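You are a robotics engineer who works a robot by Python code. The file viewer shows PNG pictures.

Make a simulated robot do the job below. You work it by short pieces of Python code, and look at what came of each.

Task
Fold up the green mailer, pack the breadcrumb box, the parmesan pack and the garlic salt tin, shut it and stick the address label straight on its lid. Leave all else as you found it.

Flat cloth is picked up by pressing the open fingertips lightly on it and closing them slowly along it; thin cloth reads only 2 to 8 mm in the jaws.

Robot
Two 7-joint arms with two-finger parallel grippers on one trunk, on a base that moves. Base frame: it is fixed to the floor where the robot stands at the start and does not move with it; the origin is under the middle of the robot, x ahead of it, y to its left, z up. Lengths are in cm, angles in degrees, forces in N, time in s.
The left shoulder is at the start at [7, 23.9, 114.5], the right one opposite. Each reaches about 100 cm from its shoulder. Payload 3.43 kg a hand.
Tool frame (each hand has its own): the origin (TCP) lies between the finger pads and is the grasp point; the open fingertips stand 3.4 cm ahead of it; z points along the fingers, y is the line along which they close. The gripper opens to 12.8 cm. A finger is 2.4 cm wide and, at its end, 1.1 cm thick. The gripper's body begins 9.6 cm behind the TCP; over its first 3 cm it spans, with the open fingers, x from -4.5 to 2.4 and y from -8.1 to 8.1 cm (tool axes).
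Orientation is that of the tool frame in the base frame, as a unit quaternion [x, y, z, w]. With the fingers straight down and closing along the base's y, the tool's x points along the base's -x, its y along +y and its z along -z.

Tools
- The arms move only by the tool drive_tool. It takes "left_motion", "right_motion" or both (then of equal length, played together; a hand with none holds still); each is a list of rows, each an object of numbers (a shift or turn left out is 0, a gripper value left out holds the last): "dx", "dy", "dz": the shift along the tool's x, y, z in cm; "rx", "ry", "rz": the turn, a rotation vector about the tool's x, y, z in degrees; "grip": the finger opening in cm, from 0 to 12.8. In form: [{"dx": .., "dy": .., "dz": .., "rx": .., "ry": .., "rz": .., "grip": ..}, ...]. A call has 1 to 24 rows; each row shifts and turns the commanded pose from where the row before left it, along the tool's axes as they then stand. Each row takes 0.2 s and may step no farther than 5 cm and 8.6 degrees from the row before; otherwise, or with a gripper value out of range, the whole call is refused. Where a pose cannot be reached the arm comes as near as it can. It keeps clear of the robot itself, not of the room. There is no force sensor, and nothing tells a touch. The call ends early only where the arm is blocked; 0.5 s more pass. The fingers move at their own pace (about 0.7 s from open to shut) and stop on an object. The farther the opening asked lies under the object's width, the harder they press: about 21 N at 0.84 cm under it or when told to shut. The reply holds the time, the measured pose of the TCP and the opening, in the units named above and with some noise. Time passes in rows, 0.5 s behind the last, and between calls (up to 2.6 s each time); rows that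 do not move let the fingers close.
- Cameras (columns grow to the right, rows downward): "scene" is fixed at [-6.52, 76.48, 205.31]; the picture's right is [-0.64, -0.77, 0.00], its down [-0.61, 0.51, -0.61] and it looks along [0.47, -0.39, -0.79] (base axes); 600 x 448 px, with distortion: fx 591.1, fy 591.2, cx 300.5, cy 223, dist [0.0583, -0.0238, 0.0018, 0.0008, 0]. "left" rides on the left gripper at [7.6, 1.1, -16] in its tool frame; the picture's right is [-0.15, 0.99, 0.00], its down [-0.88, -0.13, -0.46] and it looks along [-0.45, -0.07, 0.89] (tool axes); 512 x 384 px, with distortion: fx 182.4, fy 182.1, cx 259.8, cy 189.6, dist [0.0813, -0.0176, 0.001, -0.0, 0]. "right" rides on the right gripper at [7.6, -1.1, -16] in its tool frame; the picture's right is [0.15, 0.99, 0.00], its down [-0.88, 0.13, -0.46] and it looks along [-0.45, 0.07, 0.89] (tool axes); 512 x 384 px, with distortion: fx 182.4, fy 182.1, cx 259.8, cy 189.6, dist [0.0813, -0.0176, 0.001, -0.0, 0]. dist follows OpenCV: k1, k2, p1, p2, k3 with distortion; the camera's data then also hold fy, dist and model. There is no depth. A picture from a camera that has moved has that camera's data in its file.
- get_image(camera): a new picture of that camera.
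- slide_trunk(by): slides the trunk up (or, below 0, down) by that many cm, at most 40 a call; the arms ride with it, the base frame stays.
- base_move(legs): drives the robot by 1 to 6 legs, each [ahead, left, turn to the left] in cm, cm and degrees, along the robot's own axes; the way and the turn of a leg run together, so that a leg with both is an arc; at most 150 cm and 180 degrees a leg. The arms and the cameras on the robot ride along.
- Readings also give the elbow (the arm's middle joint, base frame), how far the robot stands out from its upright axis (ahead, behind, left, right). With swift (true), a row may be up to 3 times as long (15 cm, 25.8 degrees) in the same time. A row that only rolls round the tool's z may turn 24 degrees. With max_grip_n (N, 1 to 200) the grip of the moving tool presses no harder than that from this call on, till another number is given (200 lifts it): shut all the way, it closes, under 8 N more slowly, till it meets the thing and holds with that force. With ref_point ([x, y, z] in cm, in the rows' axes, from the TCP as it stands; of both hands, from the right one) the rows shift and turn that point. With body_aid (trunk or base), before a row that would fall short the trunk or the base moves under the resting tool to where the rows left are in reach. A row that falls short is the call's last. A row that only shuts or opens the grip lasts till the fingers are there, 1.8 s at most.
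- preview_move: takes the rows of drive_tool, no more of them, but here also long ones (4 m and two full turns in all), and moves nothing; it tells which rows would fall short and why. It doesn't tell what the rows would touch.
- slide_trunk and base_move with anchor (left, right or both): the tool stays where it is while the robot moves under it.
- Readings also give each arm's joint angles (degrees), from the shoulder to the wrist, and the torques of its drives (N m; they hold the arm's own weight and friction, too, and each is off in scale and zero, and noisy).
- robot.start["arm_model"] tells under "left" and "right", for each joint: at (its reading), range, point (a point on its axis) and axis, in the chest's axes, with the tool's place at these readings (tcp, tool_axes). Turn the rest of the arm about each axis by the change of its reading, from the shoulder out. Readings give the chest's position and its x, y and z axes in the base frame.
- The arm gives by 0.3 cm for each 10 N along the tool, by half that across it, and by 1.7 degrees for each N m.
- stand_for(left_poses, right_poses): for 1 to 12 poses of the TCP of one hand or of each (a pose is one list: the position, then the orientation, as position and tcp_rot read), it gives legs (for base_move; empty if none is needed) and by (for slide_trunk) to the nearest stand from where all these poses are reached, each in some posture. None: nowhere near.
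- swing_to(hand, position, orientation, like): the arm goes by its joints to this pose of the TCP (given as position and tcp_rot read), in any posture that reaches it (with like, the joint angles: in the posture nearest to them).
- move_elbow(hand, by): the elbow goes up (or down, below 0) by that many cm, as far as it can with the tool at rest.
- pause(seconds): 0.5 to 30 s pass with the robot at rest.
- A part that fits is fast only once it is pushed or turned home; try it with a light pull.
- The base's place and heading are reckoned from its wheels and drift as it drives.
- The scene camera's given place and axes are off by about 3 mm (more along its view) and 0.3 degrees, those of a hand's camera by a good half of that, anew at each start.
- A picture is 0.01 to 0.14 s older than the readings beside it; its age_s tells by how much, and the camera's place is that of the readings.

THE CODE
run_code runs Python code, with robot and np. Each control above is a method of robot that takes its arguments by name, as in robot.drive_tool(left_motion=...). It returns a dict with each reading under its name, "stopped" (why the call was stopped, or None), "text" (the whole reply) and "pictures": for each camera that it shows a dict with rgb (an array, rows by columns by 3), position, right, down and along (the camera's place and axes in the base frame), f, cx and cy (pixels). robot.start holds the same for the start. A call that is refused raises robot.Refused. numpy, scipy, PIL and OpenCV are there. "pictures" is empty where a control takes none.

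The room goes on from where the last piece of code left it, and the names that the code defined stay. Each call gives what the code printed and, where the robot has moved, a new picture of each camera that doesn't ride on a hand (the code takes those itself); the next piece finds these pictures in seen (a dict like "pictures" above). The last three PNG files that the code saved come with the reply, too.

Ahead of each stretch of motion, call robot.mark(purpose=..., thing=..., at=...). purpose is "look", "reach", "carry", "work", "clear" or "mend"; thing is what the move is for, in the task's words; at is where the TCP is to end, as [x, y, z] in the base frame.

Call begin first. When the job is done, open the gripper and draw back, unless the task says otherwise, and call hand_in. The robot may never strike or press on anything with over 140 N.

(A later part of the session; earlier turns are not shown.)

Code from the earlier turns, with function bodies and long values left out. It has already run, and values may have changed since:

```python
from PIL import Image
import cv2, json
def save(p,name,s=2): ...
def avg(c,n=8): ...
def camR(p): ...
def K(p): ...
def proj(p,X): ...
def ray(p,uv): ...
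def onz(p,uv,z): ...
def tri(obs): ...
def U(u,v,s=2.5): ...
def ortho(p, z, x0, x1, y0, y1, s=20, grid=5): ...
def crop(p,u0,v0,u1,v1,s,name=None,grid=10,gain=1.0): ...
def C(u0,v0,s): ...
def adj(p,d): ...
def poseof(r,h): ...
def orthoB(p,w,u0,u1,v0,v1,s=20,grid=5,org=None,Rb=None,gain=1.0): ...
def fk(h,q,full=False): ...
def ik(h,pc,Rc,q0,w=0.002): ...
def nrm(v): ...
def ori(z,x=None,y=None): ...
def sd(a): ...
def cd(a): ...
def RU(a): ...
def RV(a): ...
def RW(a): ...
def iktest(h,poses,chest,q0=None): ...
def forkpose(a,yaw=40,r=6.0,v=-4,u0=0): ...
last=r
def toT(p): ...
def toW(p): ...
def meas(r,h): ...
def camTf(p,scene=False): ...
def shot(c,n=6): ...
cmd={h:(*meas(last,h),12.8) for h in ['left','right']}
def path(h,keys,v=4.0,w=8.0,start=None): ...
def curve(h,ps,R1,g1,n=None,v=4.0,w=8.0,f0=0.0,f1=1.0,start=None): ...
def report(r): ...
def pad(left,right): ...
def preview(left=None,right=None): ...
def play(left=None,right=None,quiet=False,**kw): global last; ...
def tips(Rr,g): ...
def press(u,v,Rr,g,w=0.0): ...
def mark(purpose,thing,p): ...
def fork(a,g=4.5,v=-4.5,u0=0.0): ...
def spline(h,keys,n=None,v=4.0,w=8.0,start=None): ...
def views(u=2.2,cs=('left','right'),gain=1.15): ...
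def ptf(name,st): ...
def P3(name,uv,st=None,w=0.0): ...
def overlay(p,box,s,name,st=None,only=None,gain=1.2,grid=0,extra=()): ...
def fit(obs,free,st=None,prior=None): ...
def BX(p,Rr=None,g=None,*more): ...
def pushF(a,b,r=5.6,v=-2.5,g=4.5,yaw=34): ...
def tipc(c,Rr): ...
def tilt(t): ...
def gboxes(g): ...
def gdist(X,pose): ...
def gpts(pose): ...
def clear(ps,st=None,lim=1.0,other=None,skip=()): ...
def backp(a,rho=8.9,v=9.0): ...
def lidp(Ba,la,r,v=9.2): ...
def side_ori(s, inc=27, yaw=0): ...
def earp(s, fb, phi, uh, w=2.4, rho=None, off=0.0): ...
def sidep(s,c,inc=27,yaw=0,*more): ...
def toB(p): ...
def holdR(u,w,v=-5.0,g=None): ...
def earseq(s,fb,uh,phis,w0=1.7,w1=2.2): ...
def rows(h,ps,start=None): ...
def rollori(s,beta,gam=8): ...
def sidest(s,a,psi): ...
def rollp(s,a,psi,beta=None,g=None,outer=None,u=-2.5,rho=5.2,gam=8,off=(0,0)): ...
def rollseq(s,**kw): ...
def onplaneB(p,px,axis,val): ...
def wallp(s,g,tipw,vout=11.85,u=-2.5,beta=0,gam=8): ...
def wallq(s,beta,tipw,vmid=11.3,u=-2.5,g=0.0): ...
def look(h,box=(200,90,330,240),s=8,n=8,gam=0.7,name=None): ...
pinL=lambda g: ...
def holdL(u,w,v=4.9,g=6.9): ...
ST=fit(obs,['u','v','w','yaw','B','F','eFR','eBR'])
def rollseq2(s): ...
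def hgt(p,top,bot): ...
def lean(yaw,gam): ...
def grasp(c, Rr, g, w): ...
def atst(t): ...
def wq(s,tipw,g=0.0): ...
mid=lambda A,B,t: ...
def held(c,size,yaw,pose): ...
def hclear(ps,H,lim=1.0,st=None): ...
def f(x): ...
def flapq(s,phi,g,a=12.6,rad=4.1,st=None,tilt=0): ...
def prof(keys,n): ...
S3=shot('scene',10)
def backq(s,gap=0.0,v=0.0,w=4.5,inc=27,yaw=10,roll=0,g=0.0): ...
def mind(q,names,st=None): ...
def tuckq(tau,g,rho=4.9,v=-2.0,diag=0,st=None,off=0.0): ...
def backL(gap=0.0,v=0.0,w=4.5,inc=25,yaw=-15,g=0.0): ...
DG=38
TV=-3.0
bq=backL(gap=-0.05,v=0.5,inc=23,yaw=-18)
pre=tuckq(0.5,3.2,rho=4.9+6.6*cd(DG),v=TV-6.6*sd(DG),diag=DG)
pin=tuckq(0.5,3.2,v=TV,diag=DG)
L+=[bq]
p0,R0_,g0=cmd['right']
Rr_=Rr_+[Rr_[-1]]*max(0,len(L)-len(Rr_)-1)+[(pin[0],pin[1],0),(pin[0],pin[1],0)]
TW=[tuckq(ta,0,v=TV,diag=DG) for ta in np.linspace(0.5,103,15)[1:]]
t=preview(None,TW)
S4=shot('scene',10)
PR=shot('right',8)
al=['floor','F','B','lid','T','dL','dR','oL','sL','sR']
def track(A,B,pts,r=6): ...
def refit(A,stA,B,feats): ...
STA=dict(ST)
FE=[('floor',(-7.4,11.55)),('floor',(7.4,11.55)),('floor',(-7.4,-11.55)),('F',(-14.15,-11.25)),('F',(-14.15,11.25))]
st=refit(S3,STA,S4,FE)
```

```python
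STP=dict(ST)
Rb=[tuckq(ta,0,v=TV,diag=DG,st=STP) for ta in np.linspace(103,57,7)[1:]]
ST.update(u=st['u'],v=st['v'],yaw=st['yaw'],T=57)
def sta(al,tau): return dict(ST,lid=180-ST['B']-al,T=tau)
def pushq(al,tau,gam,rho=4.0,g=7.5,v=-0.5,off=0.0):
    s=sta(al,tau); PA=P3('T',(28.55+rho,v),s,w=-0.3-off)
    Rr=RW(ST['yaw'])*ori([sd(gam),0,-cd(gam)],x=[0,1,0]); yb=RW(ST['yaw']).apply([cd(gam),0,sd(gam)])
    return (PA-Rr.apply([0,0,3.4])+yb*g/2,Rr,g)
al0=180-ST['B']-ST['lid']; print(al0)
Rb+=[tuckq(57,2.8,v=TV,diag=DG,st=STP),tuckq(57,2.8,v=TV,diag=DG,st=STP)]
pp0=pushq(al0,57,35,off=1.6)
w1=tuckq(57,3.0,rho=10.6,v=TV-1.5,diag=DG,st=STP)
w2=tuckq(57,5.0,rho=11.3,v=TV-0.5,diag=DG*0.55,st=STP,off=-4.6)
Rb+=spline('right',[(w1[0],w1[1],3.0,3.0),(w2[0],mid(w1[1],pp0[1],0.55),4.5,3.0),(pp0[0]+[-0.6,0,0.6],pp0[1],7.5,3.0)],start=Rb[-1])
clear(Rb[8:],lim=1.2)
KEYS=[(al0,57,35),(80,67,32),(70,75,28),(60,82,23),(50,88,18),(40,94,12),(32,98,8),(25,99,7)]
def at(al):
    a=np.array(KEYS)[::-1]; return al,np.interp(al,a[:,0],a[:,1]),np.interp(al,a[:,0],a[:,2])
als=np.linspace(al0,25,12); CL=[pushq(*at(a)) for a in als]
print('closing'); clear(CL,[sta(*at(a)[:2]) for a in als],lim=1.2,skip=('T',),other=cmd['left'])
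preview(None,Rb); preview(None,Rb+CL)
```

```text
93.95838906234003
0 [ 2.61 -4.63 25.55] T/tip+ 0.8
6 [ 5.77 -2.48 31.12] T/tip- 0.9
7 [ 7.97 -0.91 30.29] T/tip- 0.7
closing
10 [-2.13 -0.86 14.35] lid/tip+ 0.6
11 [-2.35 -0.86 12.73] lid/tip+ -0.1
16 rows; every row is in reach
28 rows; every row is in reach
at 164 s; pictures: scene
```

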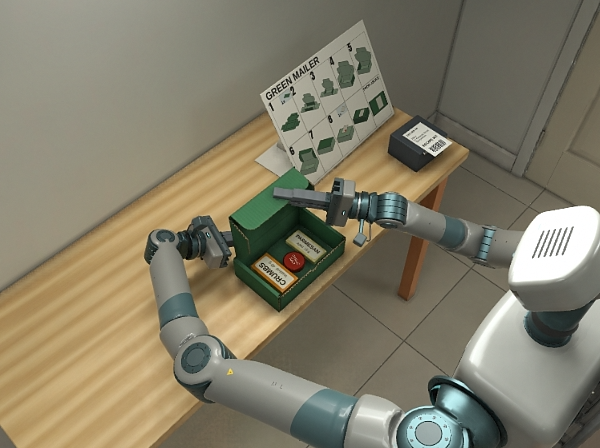

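```python
def pushq(al,tau,gam,rho=4.0,g=7.5,v=-0.5,off=0.0):
    s=sta(al,tau)
    Rr=RW(ST['yaw'])*ori([sd(gam),0,-cd(gam)],x=[0,1,0]); yb=RW(ST['yaw']).apply([cd(gam),0,sd(gam)])
    if tau-al-gam>=0: PA=P3('T',(28.55+rho,v),s,w=-0.3-off)
    else: PA=P3('T',(28.55+rho+1.0,v),s,w=-0.3-off)+yb*1.0
    return (PA-Rr.apply([0,0,3.4])+yb*g/2,Rr,g)
KEYS=[(al0,57,30),(80,67,27),(70,75,24),(60,82,20),(50,88,16),(40,94,12),(32,98,8),(25,99,7)]
Rb=Rb[:8]
pp0=pushq(al0,57,30,off=1.2)
w2=tuckq(57,5.0,rho=11.0,v=TV-0.5,diag=DG*0.55,st=STP,off=-5.2)
Rb+=spline('right',[(w1[0],w1[1],3.0,3.0),(w2[0],mid(w1[1],pp0[1],0.55),4.5,3.0),(pp0[0],pp0[1],7.5,3.0)],start=Rb[-1])
clear(Rb[8:],lim=1.5)
als=np.linspace(al0,25,12); CL=[pushq(*at(a)) for a in als]
print('closing'); clear(CL,[sta(*at(a)[:2]) for a in als],lim=1.2,other=cmd['left'])
t=preview(None,Rb+CL)
if 'every row' in t:
    mark('reach','lid of the green mailer',pp0[0])
    r=play(None,Rb); print(toT(r['right_elbow']))
    V=views()
    overlay(V['scene'],(200,145,360,320),6,'cS.png',only=al,gain=1.3)
    overlay(V['right'],(100,0,400,260),4,'right.png',only=al,gain=1.3)
```

```text
0 [ 2.51 -4.65 25.6 ] T/tip+ 0.8
1 [ 1.01 -5.14 27.19] T/tip+ 1.5
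6 [ 6.59 -2.46 31.32] T/tip- 1.2
7 [ 8.82 -0.91 30.36] T/tip- 1.1
closing
0 [ 8.1  -0.91 29.4 ] T/tip- -0.1
1 [ 6.14 -0.9  28.58] T/tip- -0.1
2 [ 4.34 -0.89 27.5 ] T/tip- -0.0
3 [ 2.76 -0.88 26.15] T/tip- -0.0
4 [ 1.44 -0.88 24.59] T/tip- -0.0
5 [ 0.4  -0.87 22.89] T/tip- -0.0
6 [-0.49 -0.87 21.26] T/tip- 0.0
7 [-1.2  -0.87 19.61] T/tip- 0.0
8 [-1.7  -0.86 17.88] T/tip- 0.0
9 [-2.   -0.86 16.12] T/tip- 0.0
10 [-2.13 -0.86 14.35] lid/tip+ 0.6; T/tip- 0.0
11 [-2.35 -0.86 12.73] lid/tip+ -0.1; T/tip- 0.0
28 rows; every row is in reach
left at [10.82  2.82  5.88] err [ 0.16 -0.01  0.05] rot [ 0.1 -0.   0.2] g 0.01 q [71.5, 19.9, -76.4, 48.5, 139.9, -78.6, 87.8] tq [21.88, -0.05, 11.06, 2.52, 1.07, -0.17, 0.1]
right at [ 8.66 -1.07 30.63] err [-0.16 -0.16  0.27] rot [-0.1 -0.  -0.1] g 7.54 q [91.5, 12.4, -61.7, 93.1, -118.9, 110.7, -21.5] tq [28.33, 0.67, 9.02, 0.18, -0.49, -0.39, -0.45]
[-11.26 -29.64  34.99]
at 168 s; pictures: scene, left.png, cS.png, right.png
```

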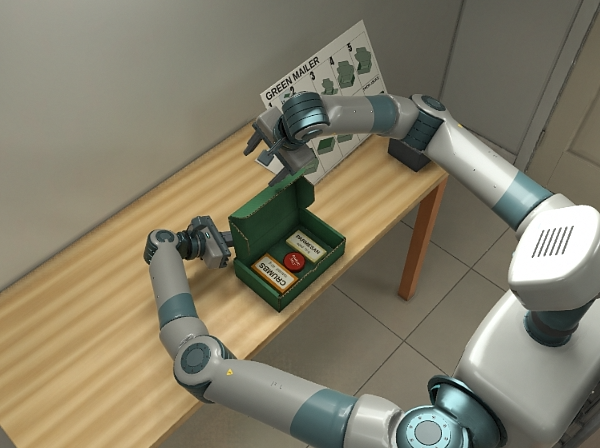

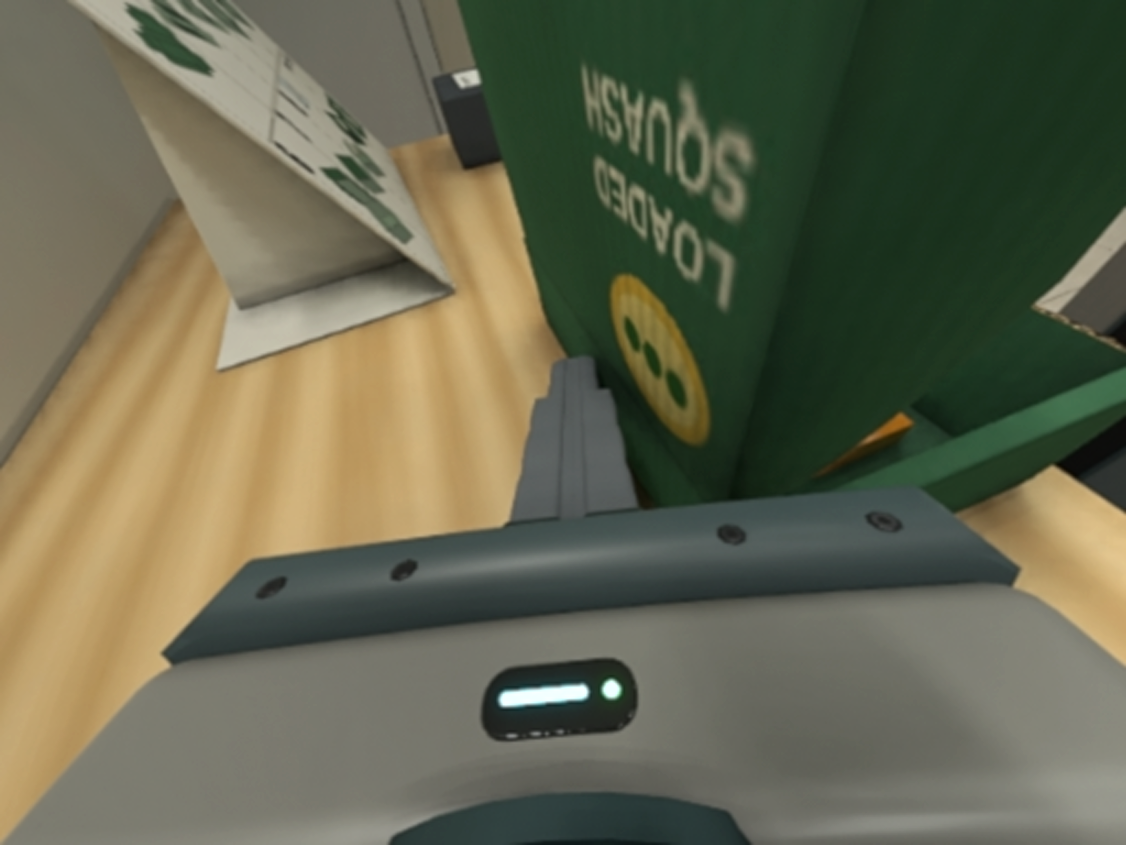

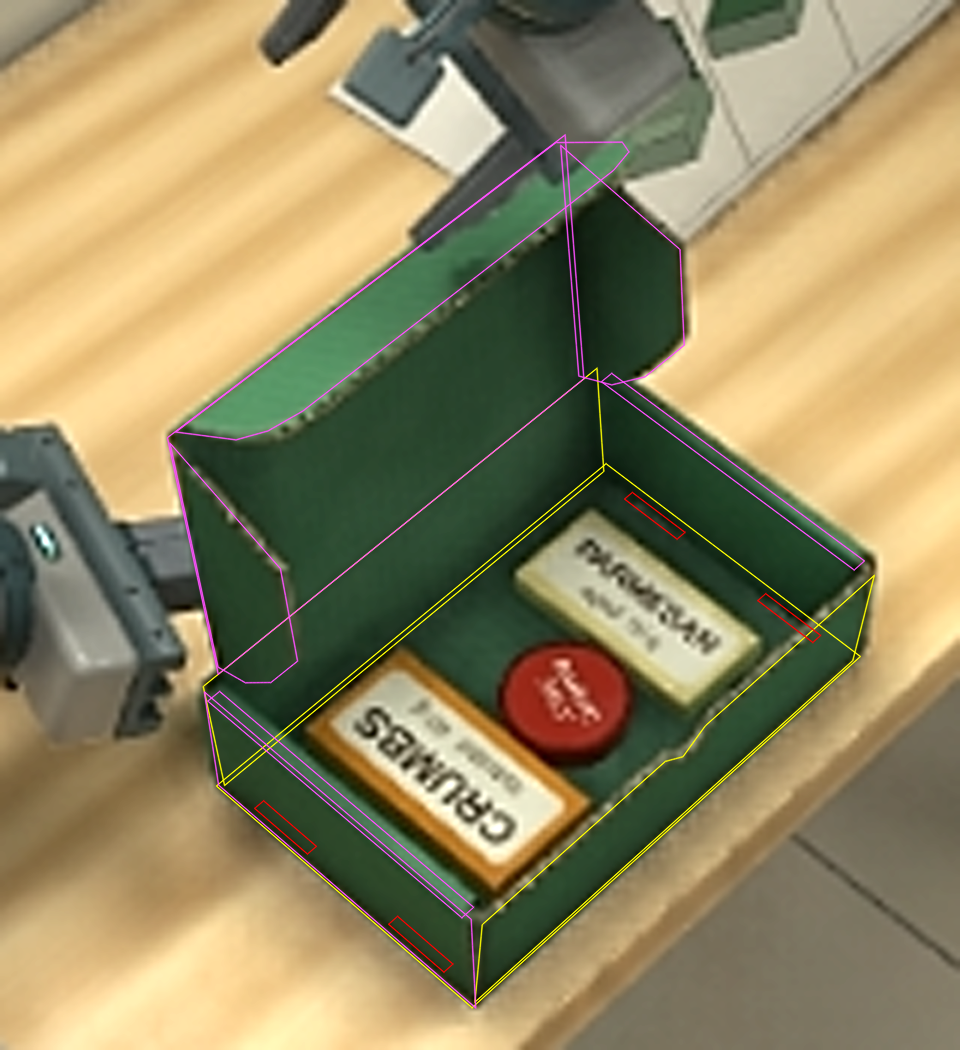

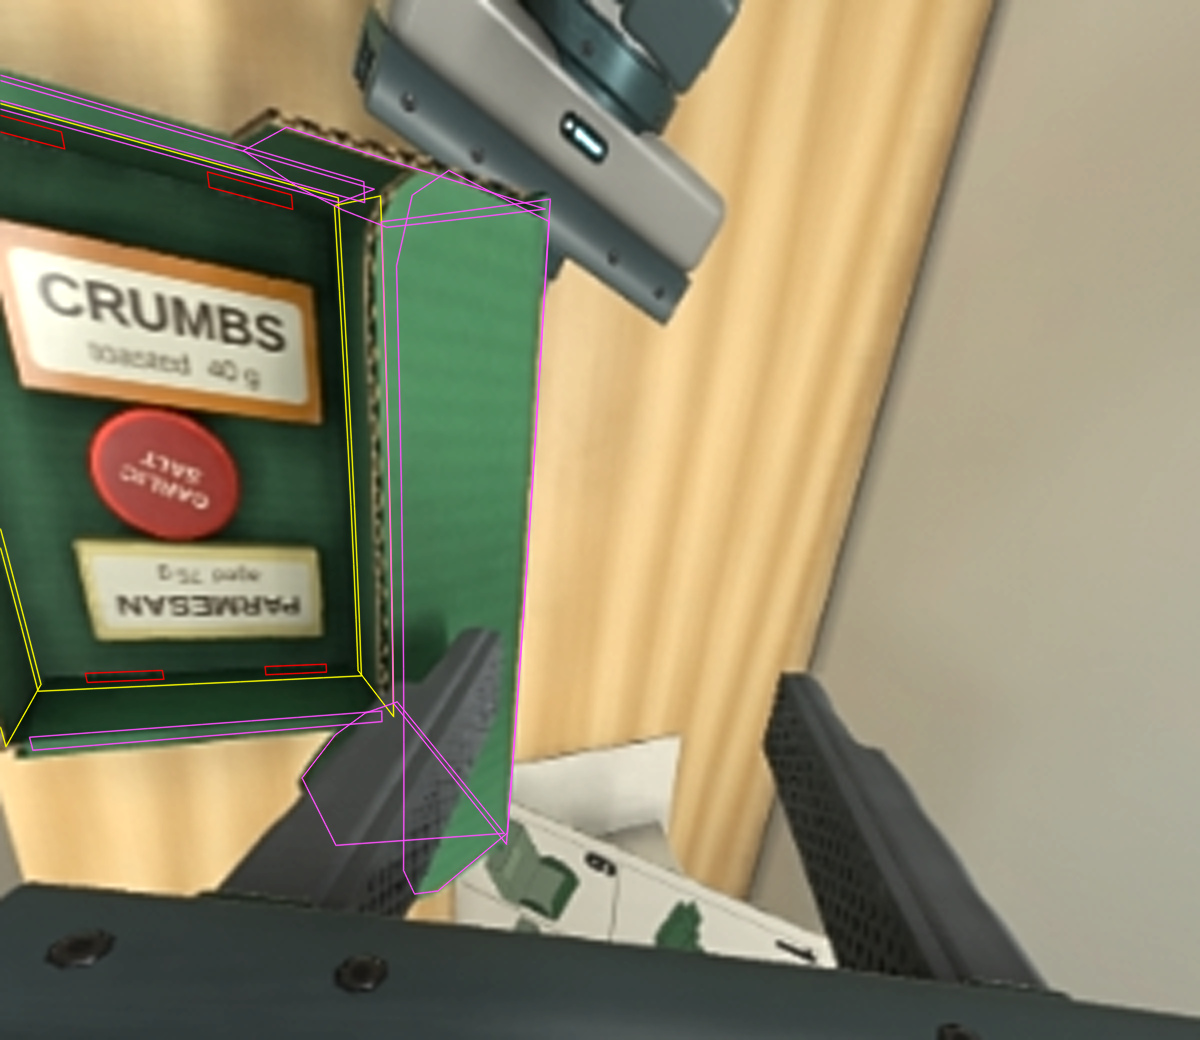

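```python
S5=V['scene']; PR=V['right']; c6=C(200,145,6); cr=C(100,0,4)
for Lt in (6.0,6.25,6.5,6.75):
    e=((28.55+Lt,-8),(28.55+Lt,8)); k=((28.55,-10),(28.55,10))
    obs=[(S5,c6(*p),'T',e) for p in [(320,408),(450,305),(560,222)]]+[(PR,cr(*p),'T',e) for p in [(372,300),(383,650)]]+[(PR,cr(*p),'lid',k) for p in [(545,260),(518,700)]]+[(S5,c6(*p),'lid',k) for p in [(250,370),(380,273)]]
    print(Lt); st=fit(obs,['lid','T'])
```

```text
6.0
{'lid': -0.16, 'T': 63.81} res [ 1.4  1.6  1.3 -1.3 -1.   0.1  0.6  0.7  0.4]
6.25
{'lid': -0.23, 'T': 62.01} res [ 1.   1.3  0.9 -1.  -0.8 -0.   0.5  0.6  0.4]
6.5
{'lid': -0.3, 'T': 60.36} res [ 0.7  0.9  0.6 -0.6 -0.5 -0.2  0.4  0.6  0.3]
6.75
{'lid': -0.36, 'T': 58.84} res [ 0.3  0.6  0.2 -0.3 -0.2 -0.3  0.3  0.5  0.3]
at 168 s; pictures: none, as the robot has not moved
```

```python
KEYS=[(al0,61,30),(80,69,27),(70,76,24),(60,82,20),(50,88,16),(40,94,12),(32,98,8),(25,99,7)]
CL=[pushq(al0,61,30,rho=3.85)]+[pushq(*at(a),rho=3.85 if a>75 else 3.9) for a in np.linspace(al0,50,9)[1:]]
mark('work','lid of the green mailer',CL[-1][0])
r=play(None,CL)
ST.update(sta(50,88))
V=views()
overlay(V['scene'],(200,175,360,320),6,'cS.png',only=['F','B','lid','T','dL','dR','sL','sR'],gain=1.3)
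```

```text
left at [10.8   2.83  5.87] err [ 0.14 -0.01  0.04] rot [0.2 0.1 0.3] g 0.01 q [71.5, 19.8, -76.4, 48.3, 139.9, -78.7, 87.7] tq [21.54, 0.06, 11.06, 2.24, 1.04, -0.05, 0.13]
right at [-1.48 -0.85 19.96] err [-0.36  0.01  0.31] rot [ 0.   0.2 -0.3] g 7.55 q [94.6, 18.4, -79.3, 106.6, -98.5, 99.8, -3.1] tq [25.36, -0.34, 8.74, -2.08, -0.35, -0.35, -0.43]
at 171 s; pictures: scene, left.png, right.png, cS.png
```

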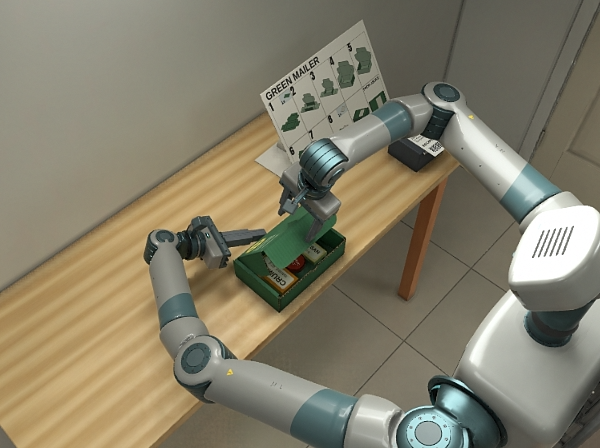

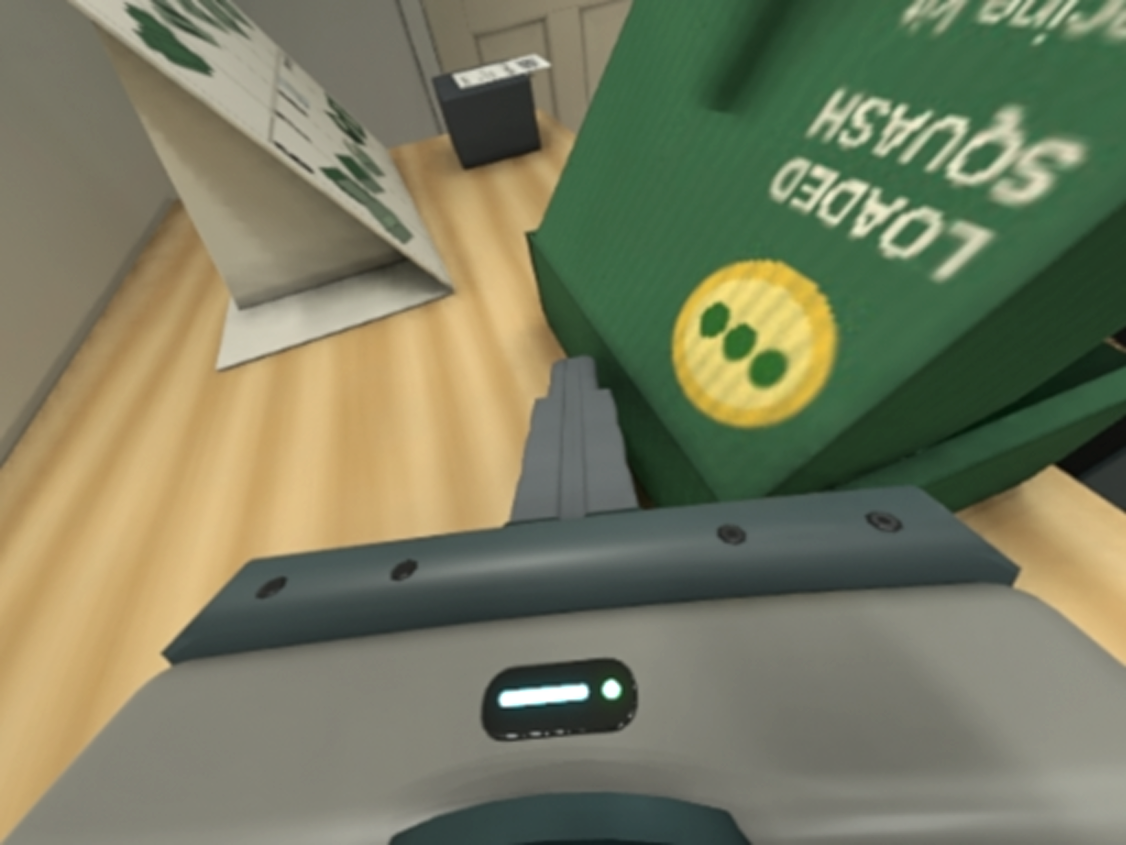

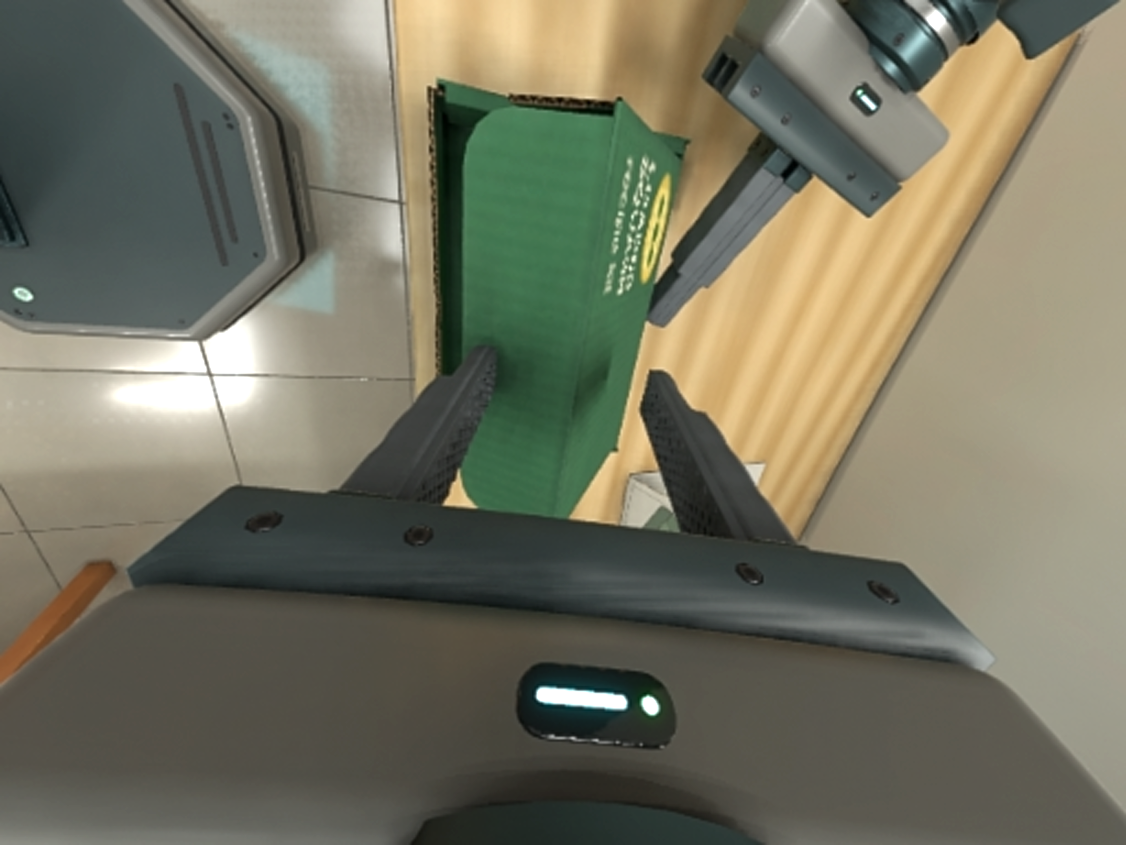

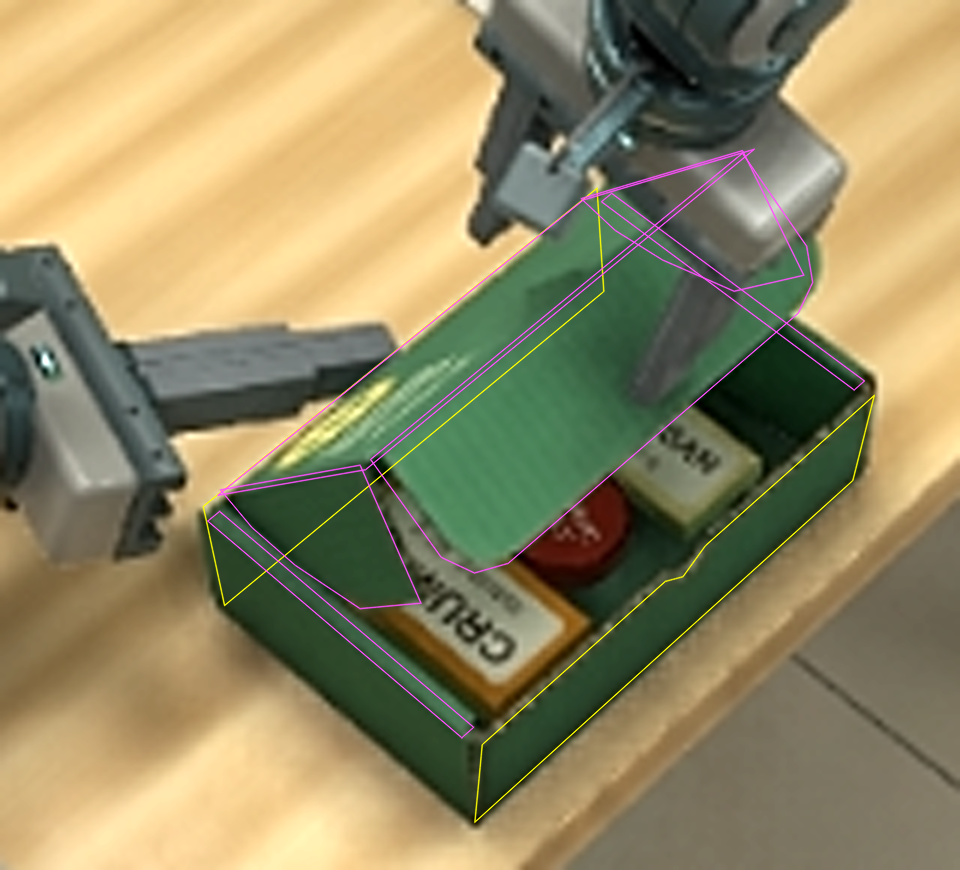

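```python
PR=shot('right',8); S5=shot('scene',8)
overlay(PR,(180,25,330,245),5,'a.png',only=['F','B','lid','T','dL','sL'],gain=1.4)
im=crop(V['left'],340,110,512,240,6,None,grid=0); Image.fromarray((255*(im/255.)**0.55).astype(np.uint8)).save('b.png')
crop(S5,220,190,360,320,7,'c.png',grid=0,gain=1.5)
```

```text
at 171 s; pictures: a.png, b.png, c.png
```

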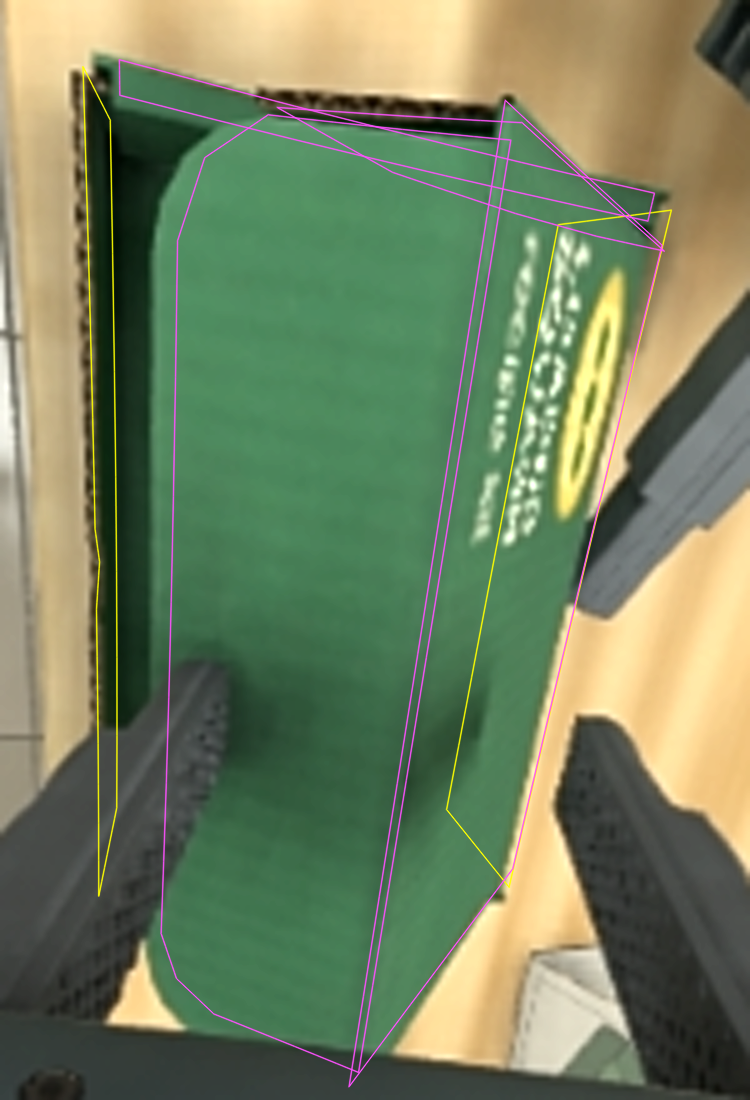

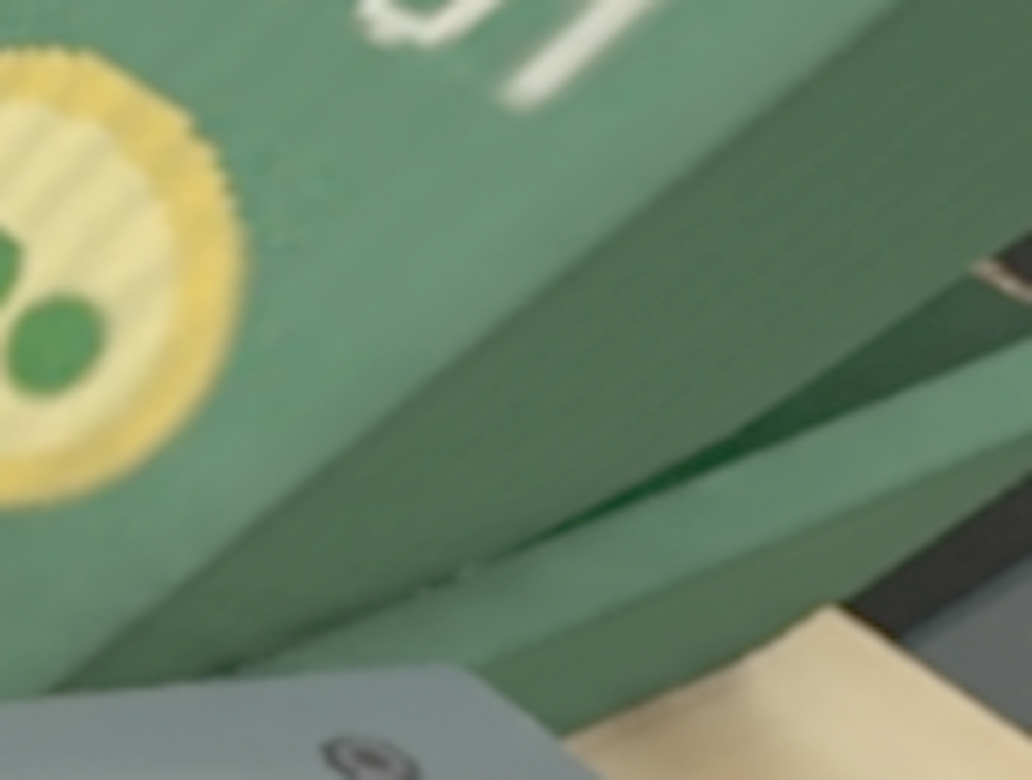

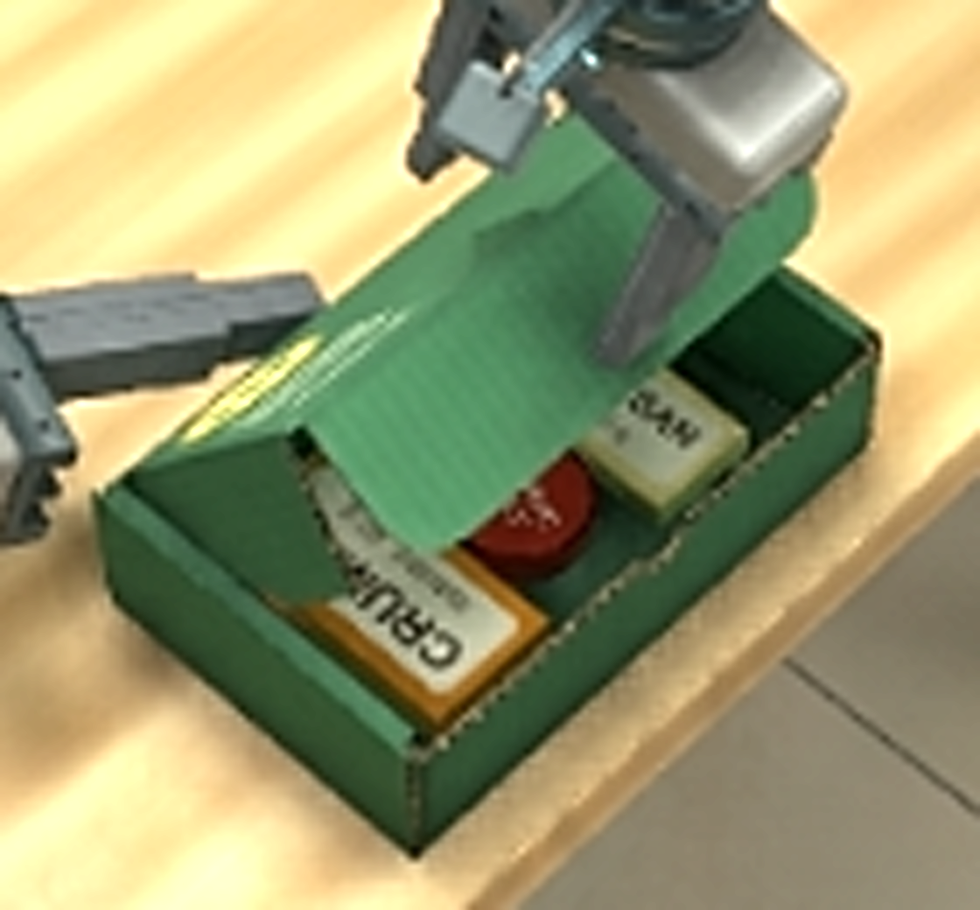

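```python
cr=C(180,25,5); c7=C(220,190,7); e=((34.85,-8),(34.85,8))
obs=[(PR,cr(*p),'T',e) for p in [(156,300),(152,690)]]+[(PR,cr(500,137),'T',(28.55,10)),(PR,cr(508,100),'lid',(28.55,10.45))]+[(PR,cr(*p),'F',((-14.15,-11),(-14.15,11))) for p in [(80,100),(88,400),(94,700)]]
obs+=[(PR,cr(*p),'lid',((14.2,-10),(14.2,10))) for p in [(560,605),(503,850)]]
obs+=[(S5,c7(*p),'T',e) for p in [(480,520),(640,385),(780,265)]]+[(S5,c7(305,427),'T',(28.55,10))]
st=fit(obs,['B','lid','T','F']); print('alpha',180-st['B']-st['lid'])
mp,mR=meas(last,'right'); PAm=mp+mR.apply([0,-7.55/2,3.4]); PAm2=mp+mR.apply([0,7.55/2,3.4]); print(PAm,PAm2)
Rm,t=ptf('T',st); print('finger A in tuck coords',Rm.T@(PAm-t)-[28.55,0,0])
H=P3('lid',(14.2,0),st,w=-0.15); Ft=P3('F',(-14.15,3),st,w=0); tip=P3('T',(34.85,0),st,w=-0.3)
print(H,Ft,np.linalg.norm((Ft-H)[[0,2]]),np.linalg.norm((tip-H)[[0,2]]))
```

```text
{'B': 90.91, 'lid': 37.11, 'T': 87.14, 'F': 83.83} res [-0.2 -0.2  1.7 -0.5 -0.9 -1.3  0.1 -0.1 -0.  -0.1 -0.2  1.4  1.   1.  -1.4  0.1]
alpha 51.97715659142767
[-4.19 -0.83 15.66] [ 3.08 -0.9  17.71]
finger A in tuck coords [ 4.11 -0.47 -0.24]
[ 8.06 -0.41  6.65] [-7.19  2.66  6.58] 15.25430649132389 16.09226907792304
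at 171 s; pictures: none, as the robot has not moved
```

```python
ST.update(B=90.5,F=84)
def comp(q,d): return (q[0]+np.array(d),q[1],q[2])
CL=[comp(pushq(a,ta,ga,rho=4.1),d) for a,ta,ga,d in [(47,90,15,(0.37,0,-0.3)),(42.5,93.5,13,(0.38,0,-0.27)),(38,96.5,11.5,(0.4,0,-0.25)),(34,99,10,(0.42,0,-0.22)),(30.5,100.5,9,(0.42,0,-0.2))]]
print([q[0].round(2) for q in CL])
mark('work','lid of the green mailer',CL[-1][0])
r=play(None,CL)
ST.update(sta(30.5,100.5))
PR=shot('right',8); S5=shot('scene',8)
overlay(PR,(160,5,340,245),4,'a.png',only=['F','B','lid','T','dL','sL'],gain=1.4)
crop(PR,160,5,340,245,4,'b.png',grid=0,gain=1.6)
crop(S5,220,190,360,320,7,'c.png',grid=0,gain=1.5)
```

```text
[array([-1.66, -0.86, 18.41]), array([-1.9 , -0.86, 17.14]), array([-2.07, -0.86, 15.9 ]), array([-2.13, -0.86, 14.8 ]), array([-2.21, -0.86, 13.88])]
left at [10.85  2.84  5.87] err [0.18 0.01 0.04] rot [0.2 0.1 0.3] g 0.01 q [71.5, 19.9, -76.4, 48.4, 139.9, -78.6, 87.8] tq [21.04, 0.63, 10.89, 3.17, 1.04, -0.37, 0.15]
right at [-2.49 -0.7  14.05] err [-0.28  0.16  0.17] rot [ 0.   0.4 -0.1] g 7.6 q [89.2, 18.4, -81.1, 104.7, -97.4, 97.9, -4.6] tq [26.19, 2.07, 8.91, -1.56, -0.84, 0.09, -0.55]
at 172 s; pictures: scene, a.png, b.png, c.png
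```

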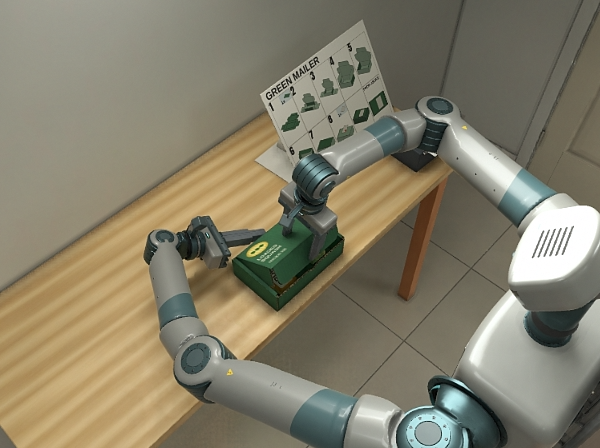

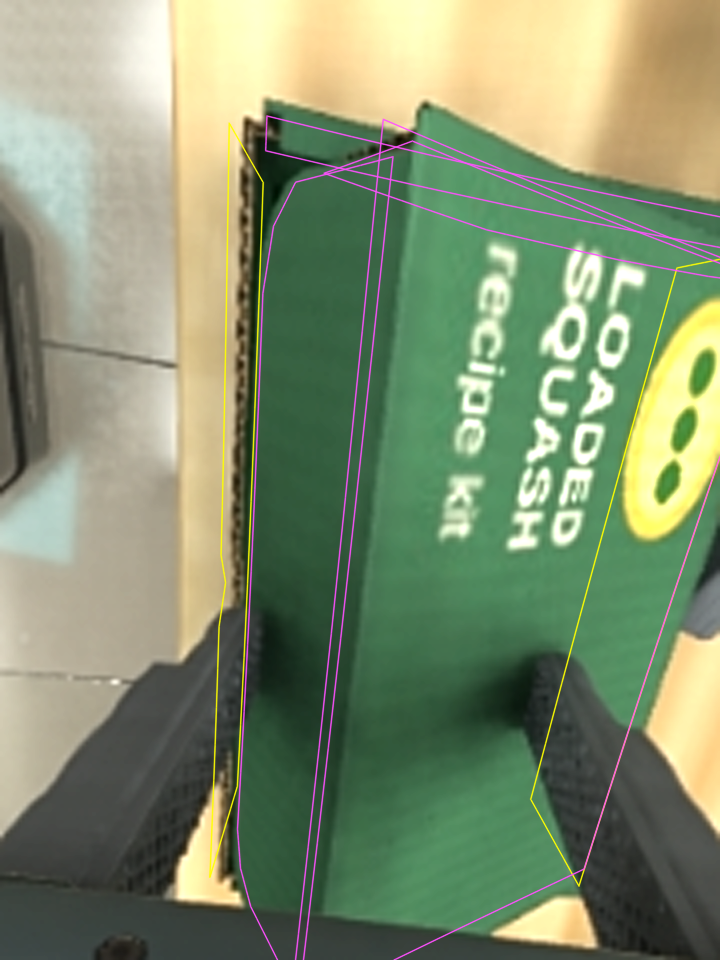

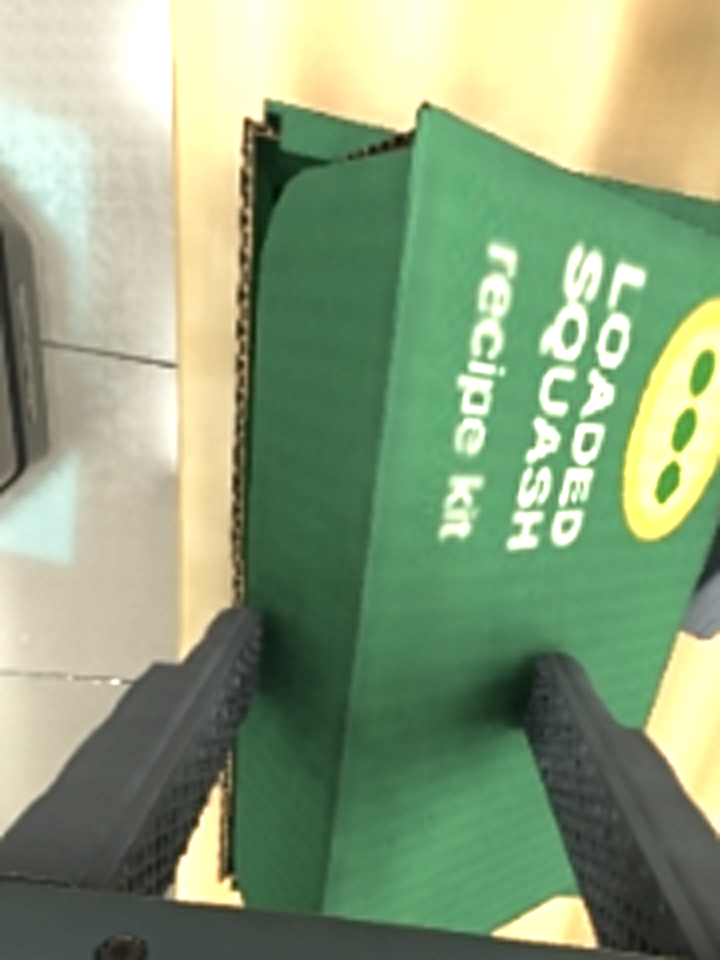

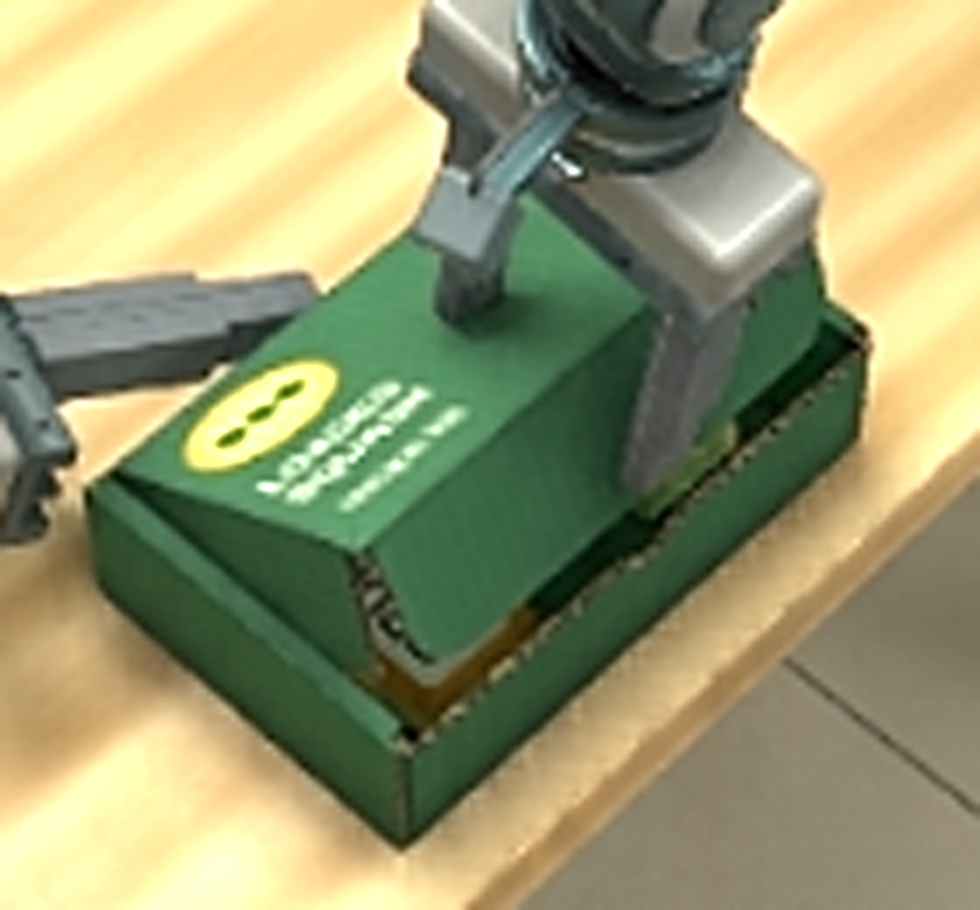

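```python
cr=C(160,5,4)
def fitclose(obs,free=('u','v','yaw','B','lid','T','F')):
    st=fit(obs,list(free)); print('alpha',180-st['B']-st['lid'])
    mp,mR=meas(last,'right'); g=last['right_grip_width']; A=mp+mR.apply([0,-g/2,3.4]); Bf=mp+mR.apply([0,g/2,3.4])
    Rm,t=ptf('T',st); print('A',A,'in tuck',Rm.T@(A-t)-[28.55,0,0]); Rm,t=ptf('lid',st); print('B',Bf,'in lid',Rm.T@(Bf-t)-[28.55,0,0])
    H=P3('lid',(14.2,0),st,w=-0.15); Ft=P3('F',(-14.15,0),st,w=0); tip=P3('T',(34.85,0),st,w=-0.3)
    print('H',H,'F',Ft,'tip',tip,np.linalg.norm((Ft-H)[[0,2]]),np.linalg.norm((tip-H)[[0,2]])); return st
Fe=((-14.15,-11),(-14.15,11)); kk=((28.55,-10),(28.55,10))
obs=[(PR,cr(*p),'T',e) for p in [(262,300),(250,560),(240,800)]]+[(PR,cr(412,140),'T',(28.55,10)),(PR,cr(425,103),'lid',(28.55,10.45))]+[(PR,cr(*p),'lid',kk) for p in [(378,450),(330,850)]]
obs+=[(PR,cr(*p),'F',Fe) for p in [(243,300),(237,550),(226,820)]]+[(PR,cr(249,122),'F',(-14.15,11.25)),(PR,cr(283,118),'sL',(-7.1,18.7))]
obs+=[(PR,cr(*p),'lid',((14.2,-10),(14.2,10))) for p in [(692,590),(648,720)]]
obs+=[(S5,c7(*p),'T',e) for p in [(490,635),(600,540),(770,390)]]+[(S5,c7(372,547),'T',(28.55,10)),(S5,c7(403,848),'floor',(-7.4,11.55)),(S5,c7(98,585),'floor',(7.4,11.55)),(S5,c7(403,750),'F',(-14.15,11.25)),(S5,c7(868,345),'F',(-14.15,-11.25)),(S5,c7(112,478),'lid',(14.2,10.45))]
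st=fitclose(obs)
overlay(PR,(160,5,340,245),4,'a.png',st=st,only=['F','B','lid','T','dL','sL'],gain=1.4)
overlay(S5,(220,190,360,320),7,'c.png',st=st,only=['F','B','lid','T','oL','sL'],gain=1.4)
```

```text
{'u': 1.23, 'v': -0.12, 'yaw': 0.03, 'B': 90.43, 'lid': 58.4, 'T': 96.21, 'F': 84.52} res [ 0.1 -0.5 -0.1  3.2  0.8 -2.3  0.5  0.3  0.  -0.5 -0.3 -0.4  0.1 -1.6  0.1  1.8  1.2  1.   0.7  0.4  0.3 -1.7  1.1 -0.8  1.3  0.   2.1  0.8  1.4 -0.5  0.9
 -0.6  0.1]
alpha 31.166437348516254
A [-5.74 -0.68 10.12] in tuck [ 4.45 -0.56 -0.33]
B [ 1.78 -0.73 11.26] in lid [-6.14 -0.61 -0.57]
H [ 8.58 -0.12  6.65] F [-6.66 -0.12  6.58] tip [-6.49 -0.12  8.43] 15.244805584143569 15.177609013971114
at 172 s; pictures: a.png, c.png
```

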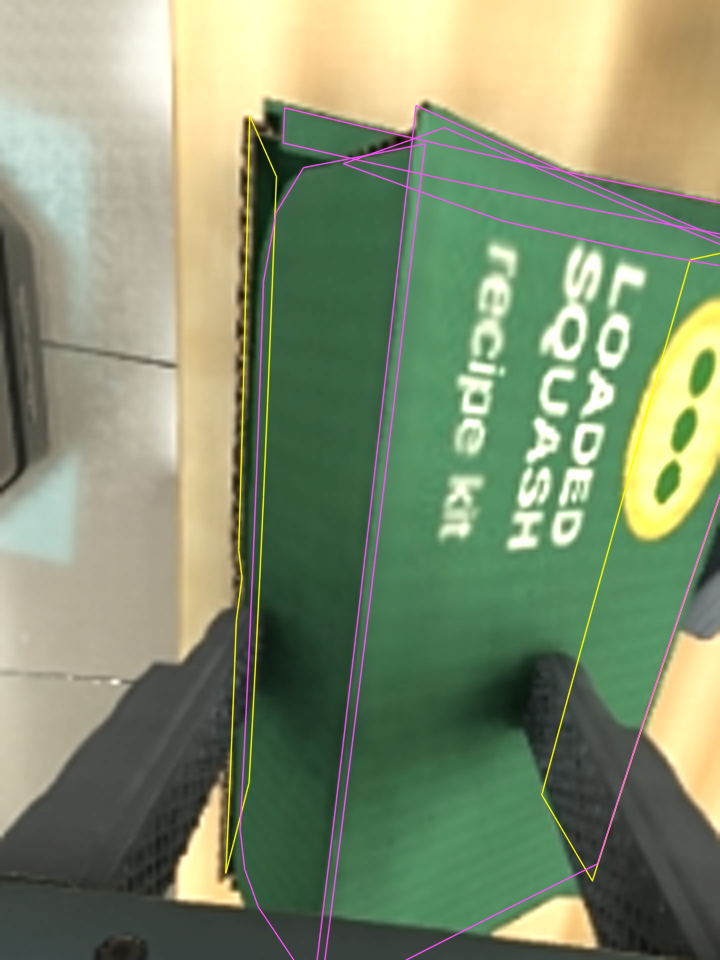

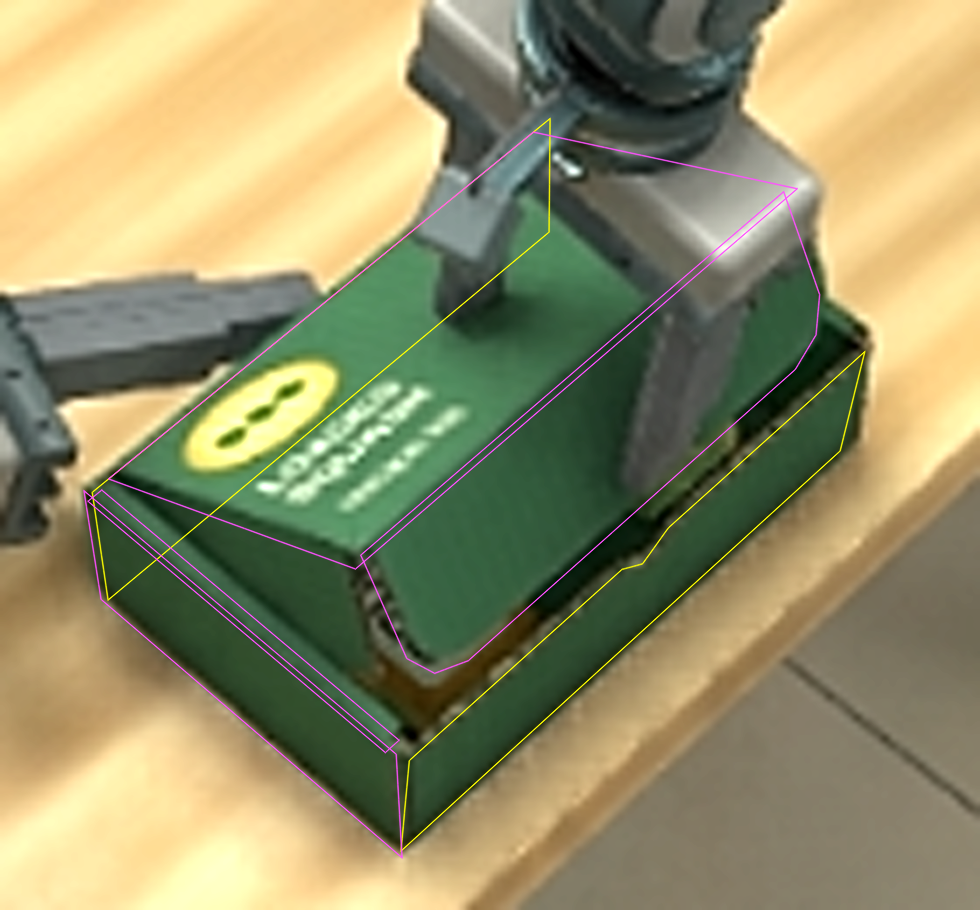

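```python
ST.update(st)
pl=[(30.0,99,9.5),(27.5,101,10.5),(24.8,101,12),(22.5,100.5,13.5),(20.5,100,15)]
CL=[comp(pushq(a,ta,ga,rho=4.42,v=-0.7),(0.3,0,-0.15)) for a,ta,ga in pl]
print(cmd['right'][0],[q[0].round(2) for q in CL])
clear([pushq(a,ta,ga,rho=4.42,v=-0.7,g=7.6) for a,ta,ga in pl],[sta(a,ta) for a,ta,ga in pl],lim=0.8)
mark('work','lid of the green mailer',CL[-1][0])
r=play(None,CL)
ST.update(sta(20.5,100))
PR=shot('right',8); S5=shot('scene',8)
overlay(PR,(160,5,340,245),4,'a.png',only=['F','B','lid','T','dL','sL'],gain=1.4)
crop(PR,160,5,340,245,4,'b.png',grid=0,gain=1.6)
crop(S5,220,190,360,320,7,'c.png',grid=0,gain=1.5)
```

```text
[-2.21 -0.86 13.88] [array([-2.13, -0.82, 13.57]), array([-2.18, -0.82, 12.96]), array([-2.38, -0.82, 12.37]), array([-2.59, -0.82, 11.88]), array([-2.77, -0.82, 11.46])]
0 [-2.38 -0.82 13.73] lid/tip+ 0.3; T/tip- 0.0
1 [-2.43 -0.82 13.12] lid/tip+ 0.2; T/tip- 0.0
2 [-2.63 -0.82 12.53] lid/tip+ 0.0; T/tip- 0.0
3 [-2.84 -0.82 12.04] lid/tip+ -0.0; T/tip- 0.0
4 [-3.02 -0.82 11.62] F/tip- 0.4; lid/tip+ -0.1; T/tip- 0.0
left at [10.8   2.82  5.86] err [ 0.13 -0.02  0.03] rot [0.2 0.1 0.3] g 0.01 q [71.5, 19.9, -76.4, 48.4, 139.9, -78.7, 87.7] tq [21.19, -0.06, 11.23, 2.11, 1.16, -0.18, 0.07]
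right at [-2.89 -0.98 11.79] err [-0.12 -0.16  0.33] rot [-0.   0.   0.1] g 7.61 q [87.8, 19.2, -83.6, 110.5, -105.2, 96.1, -0.5] tq [25.07, -0.85, 8.66, -0.65, -0.04, -0.33, -0.43]
at 174 s; pictures: scene, a.png, b.png, c.png
```

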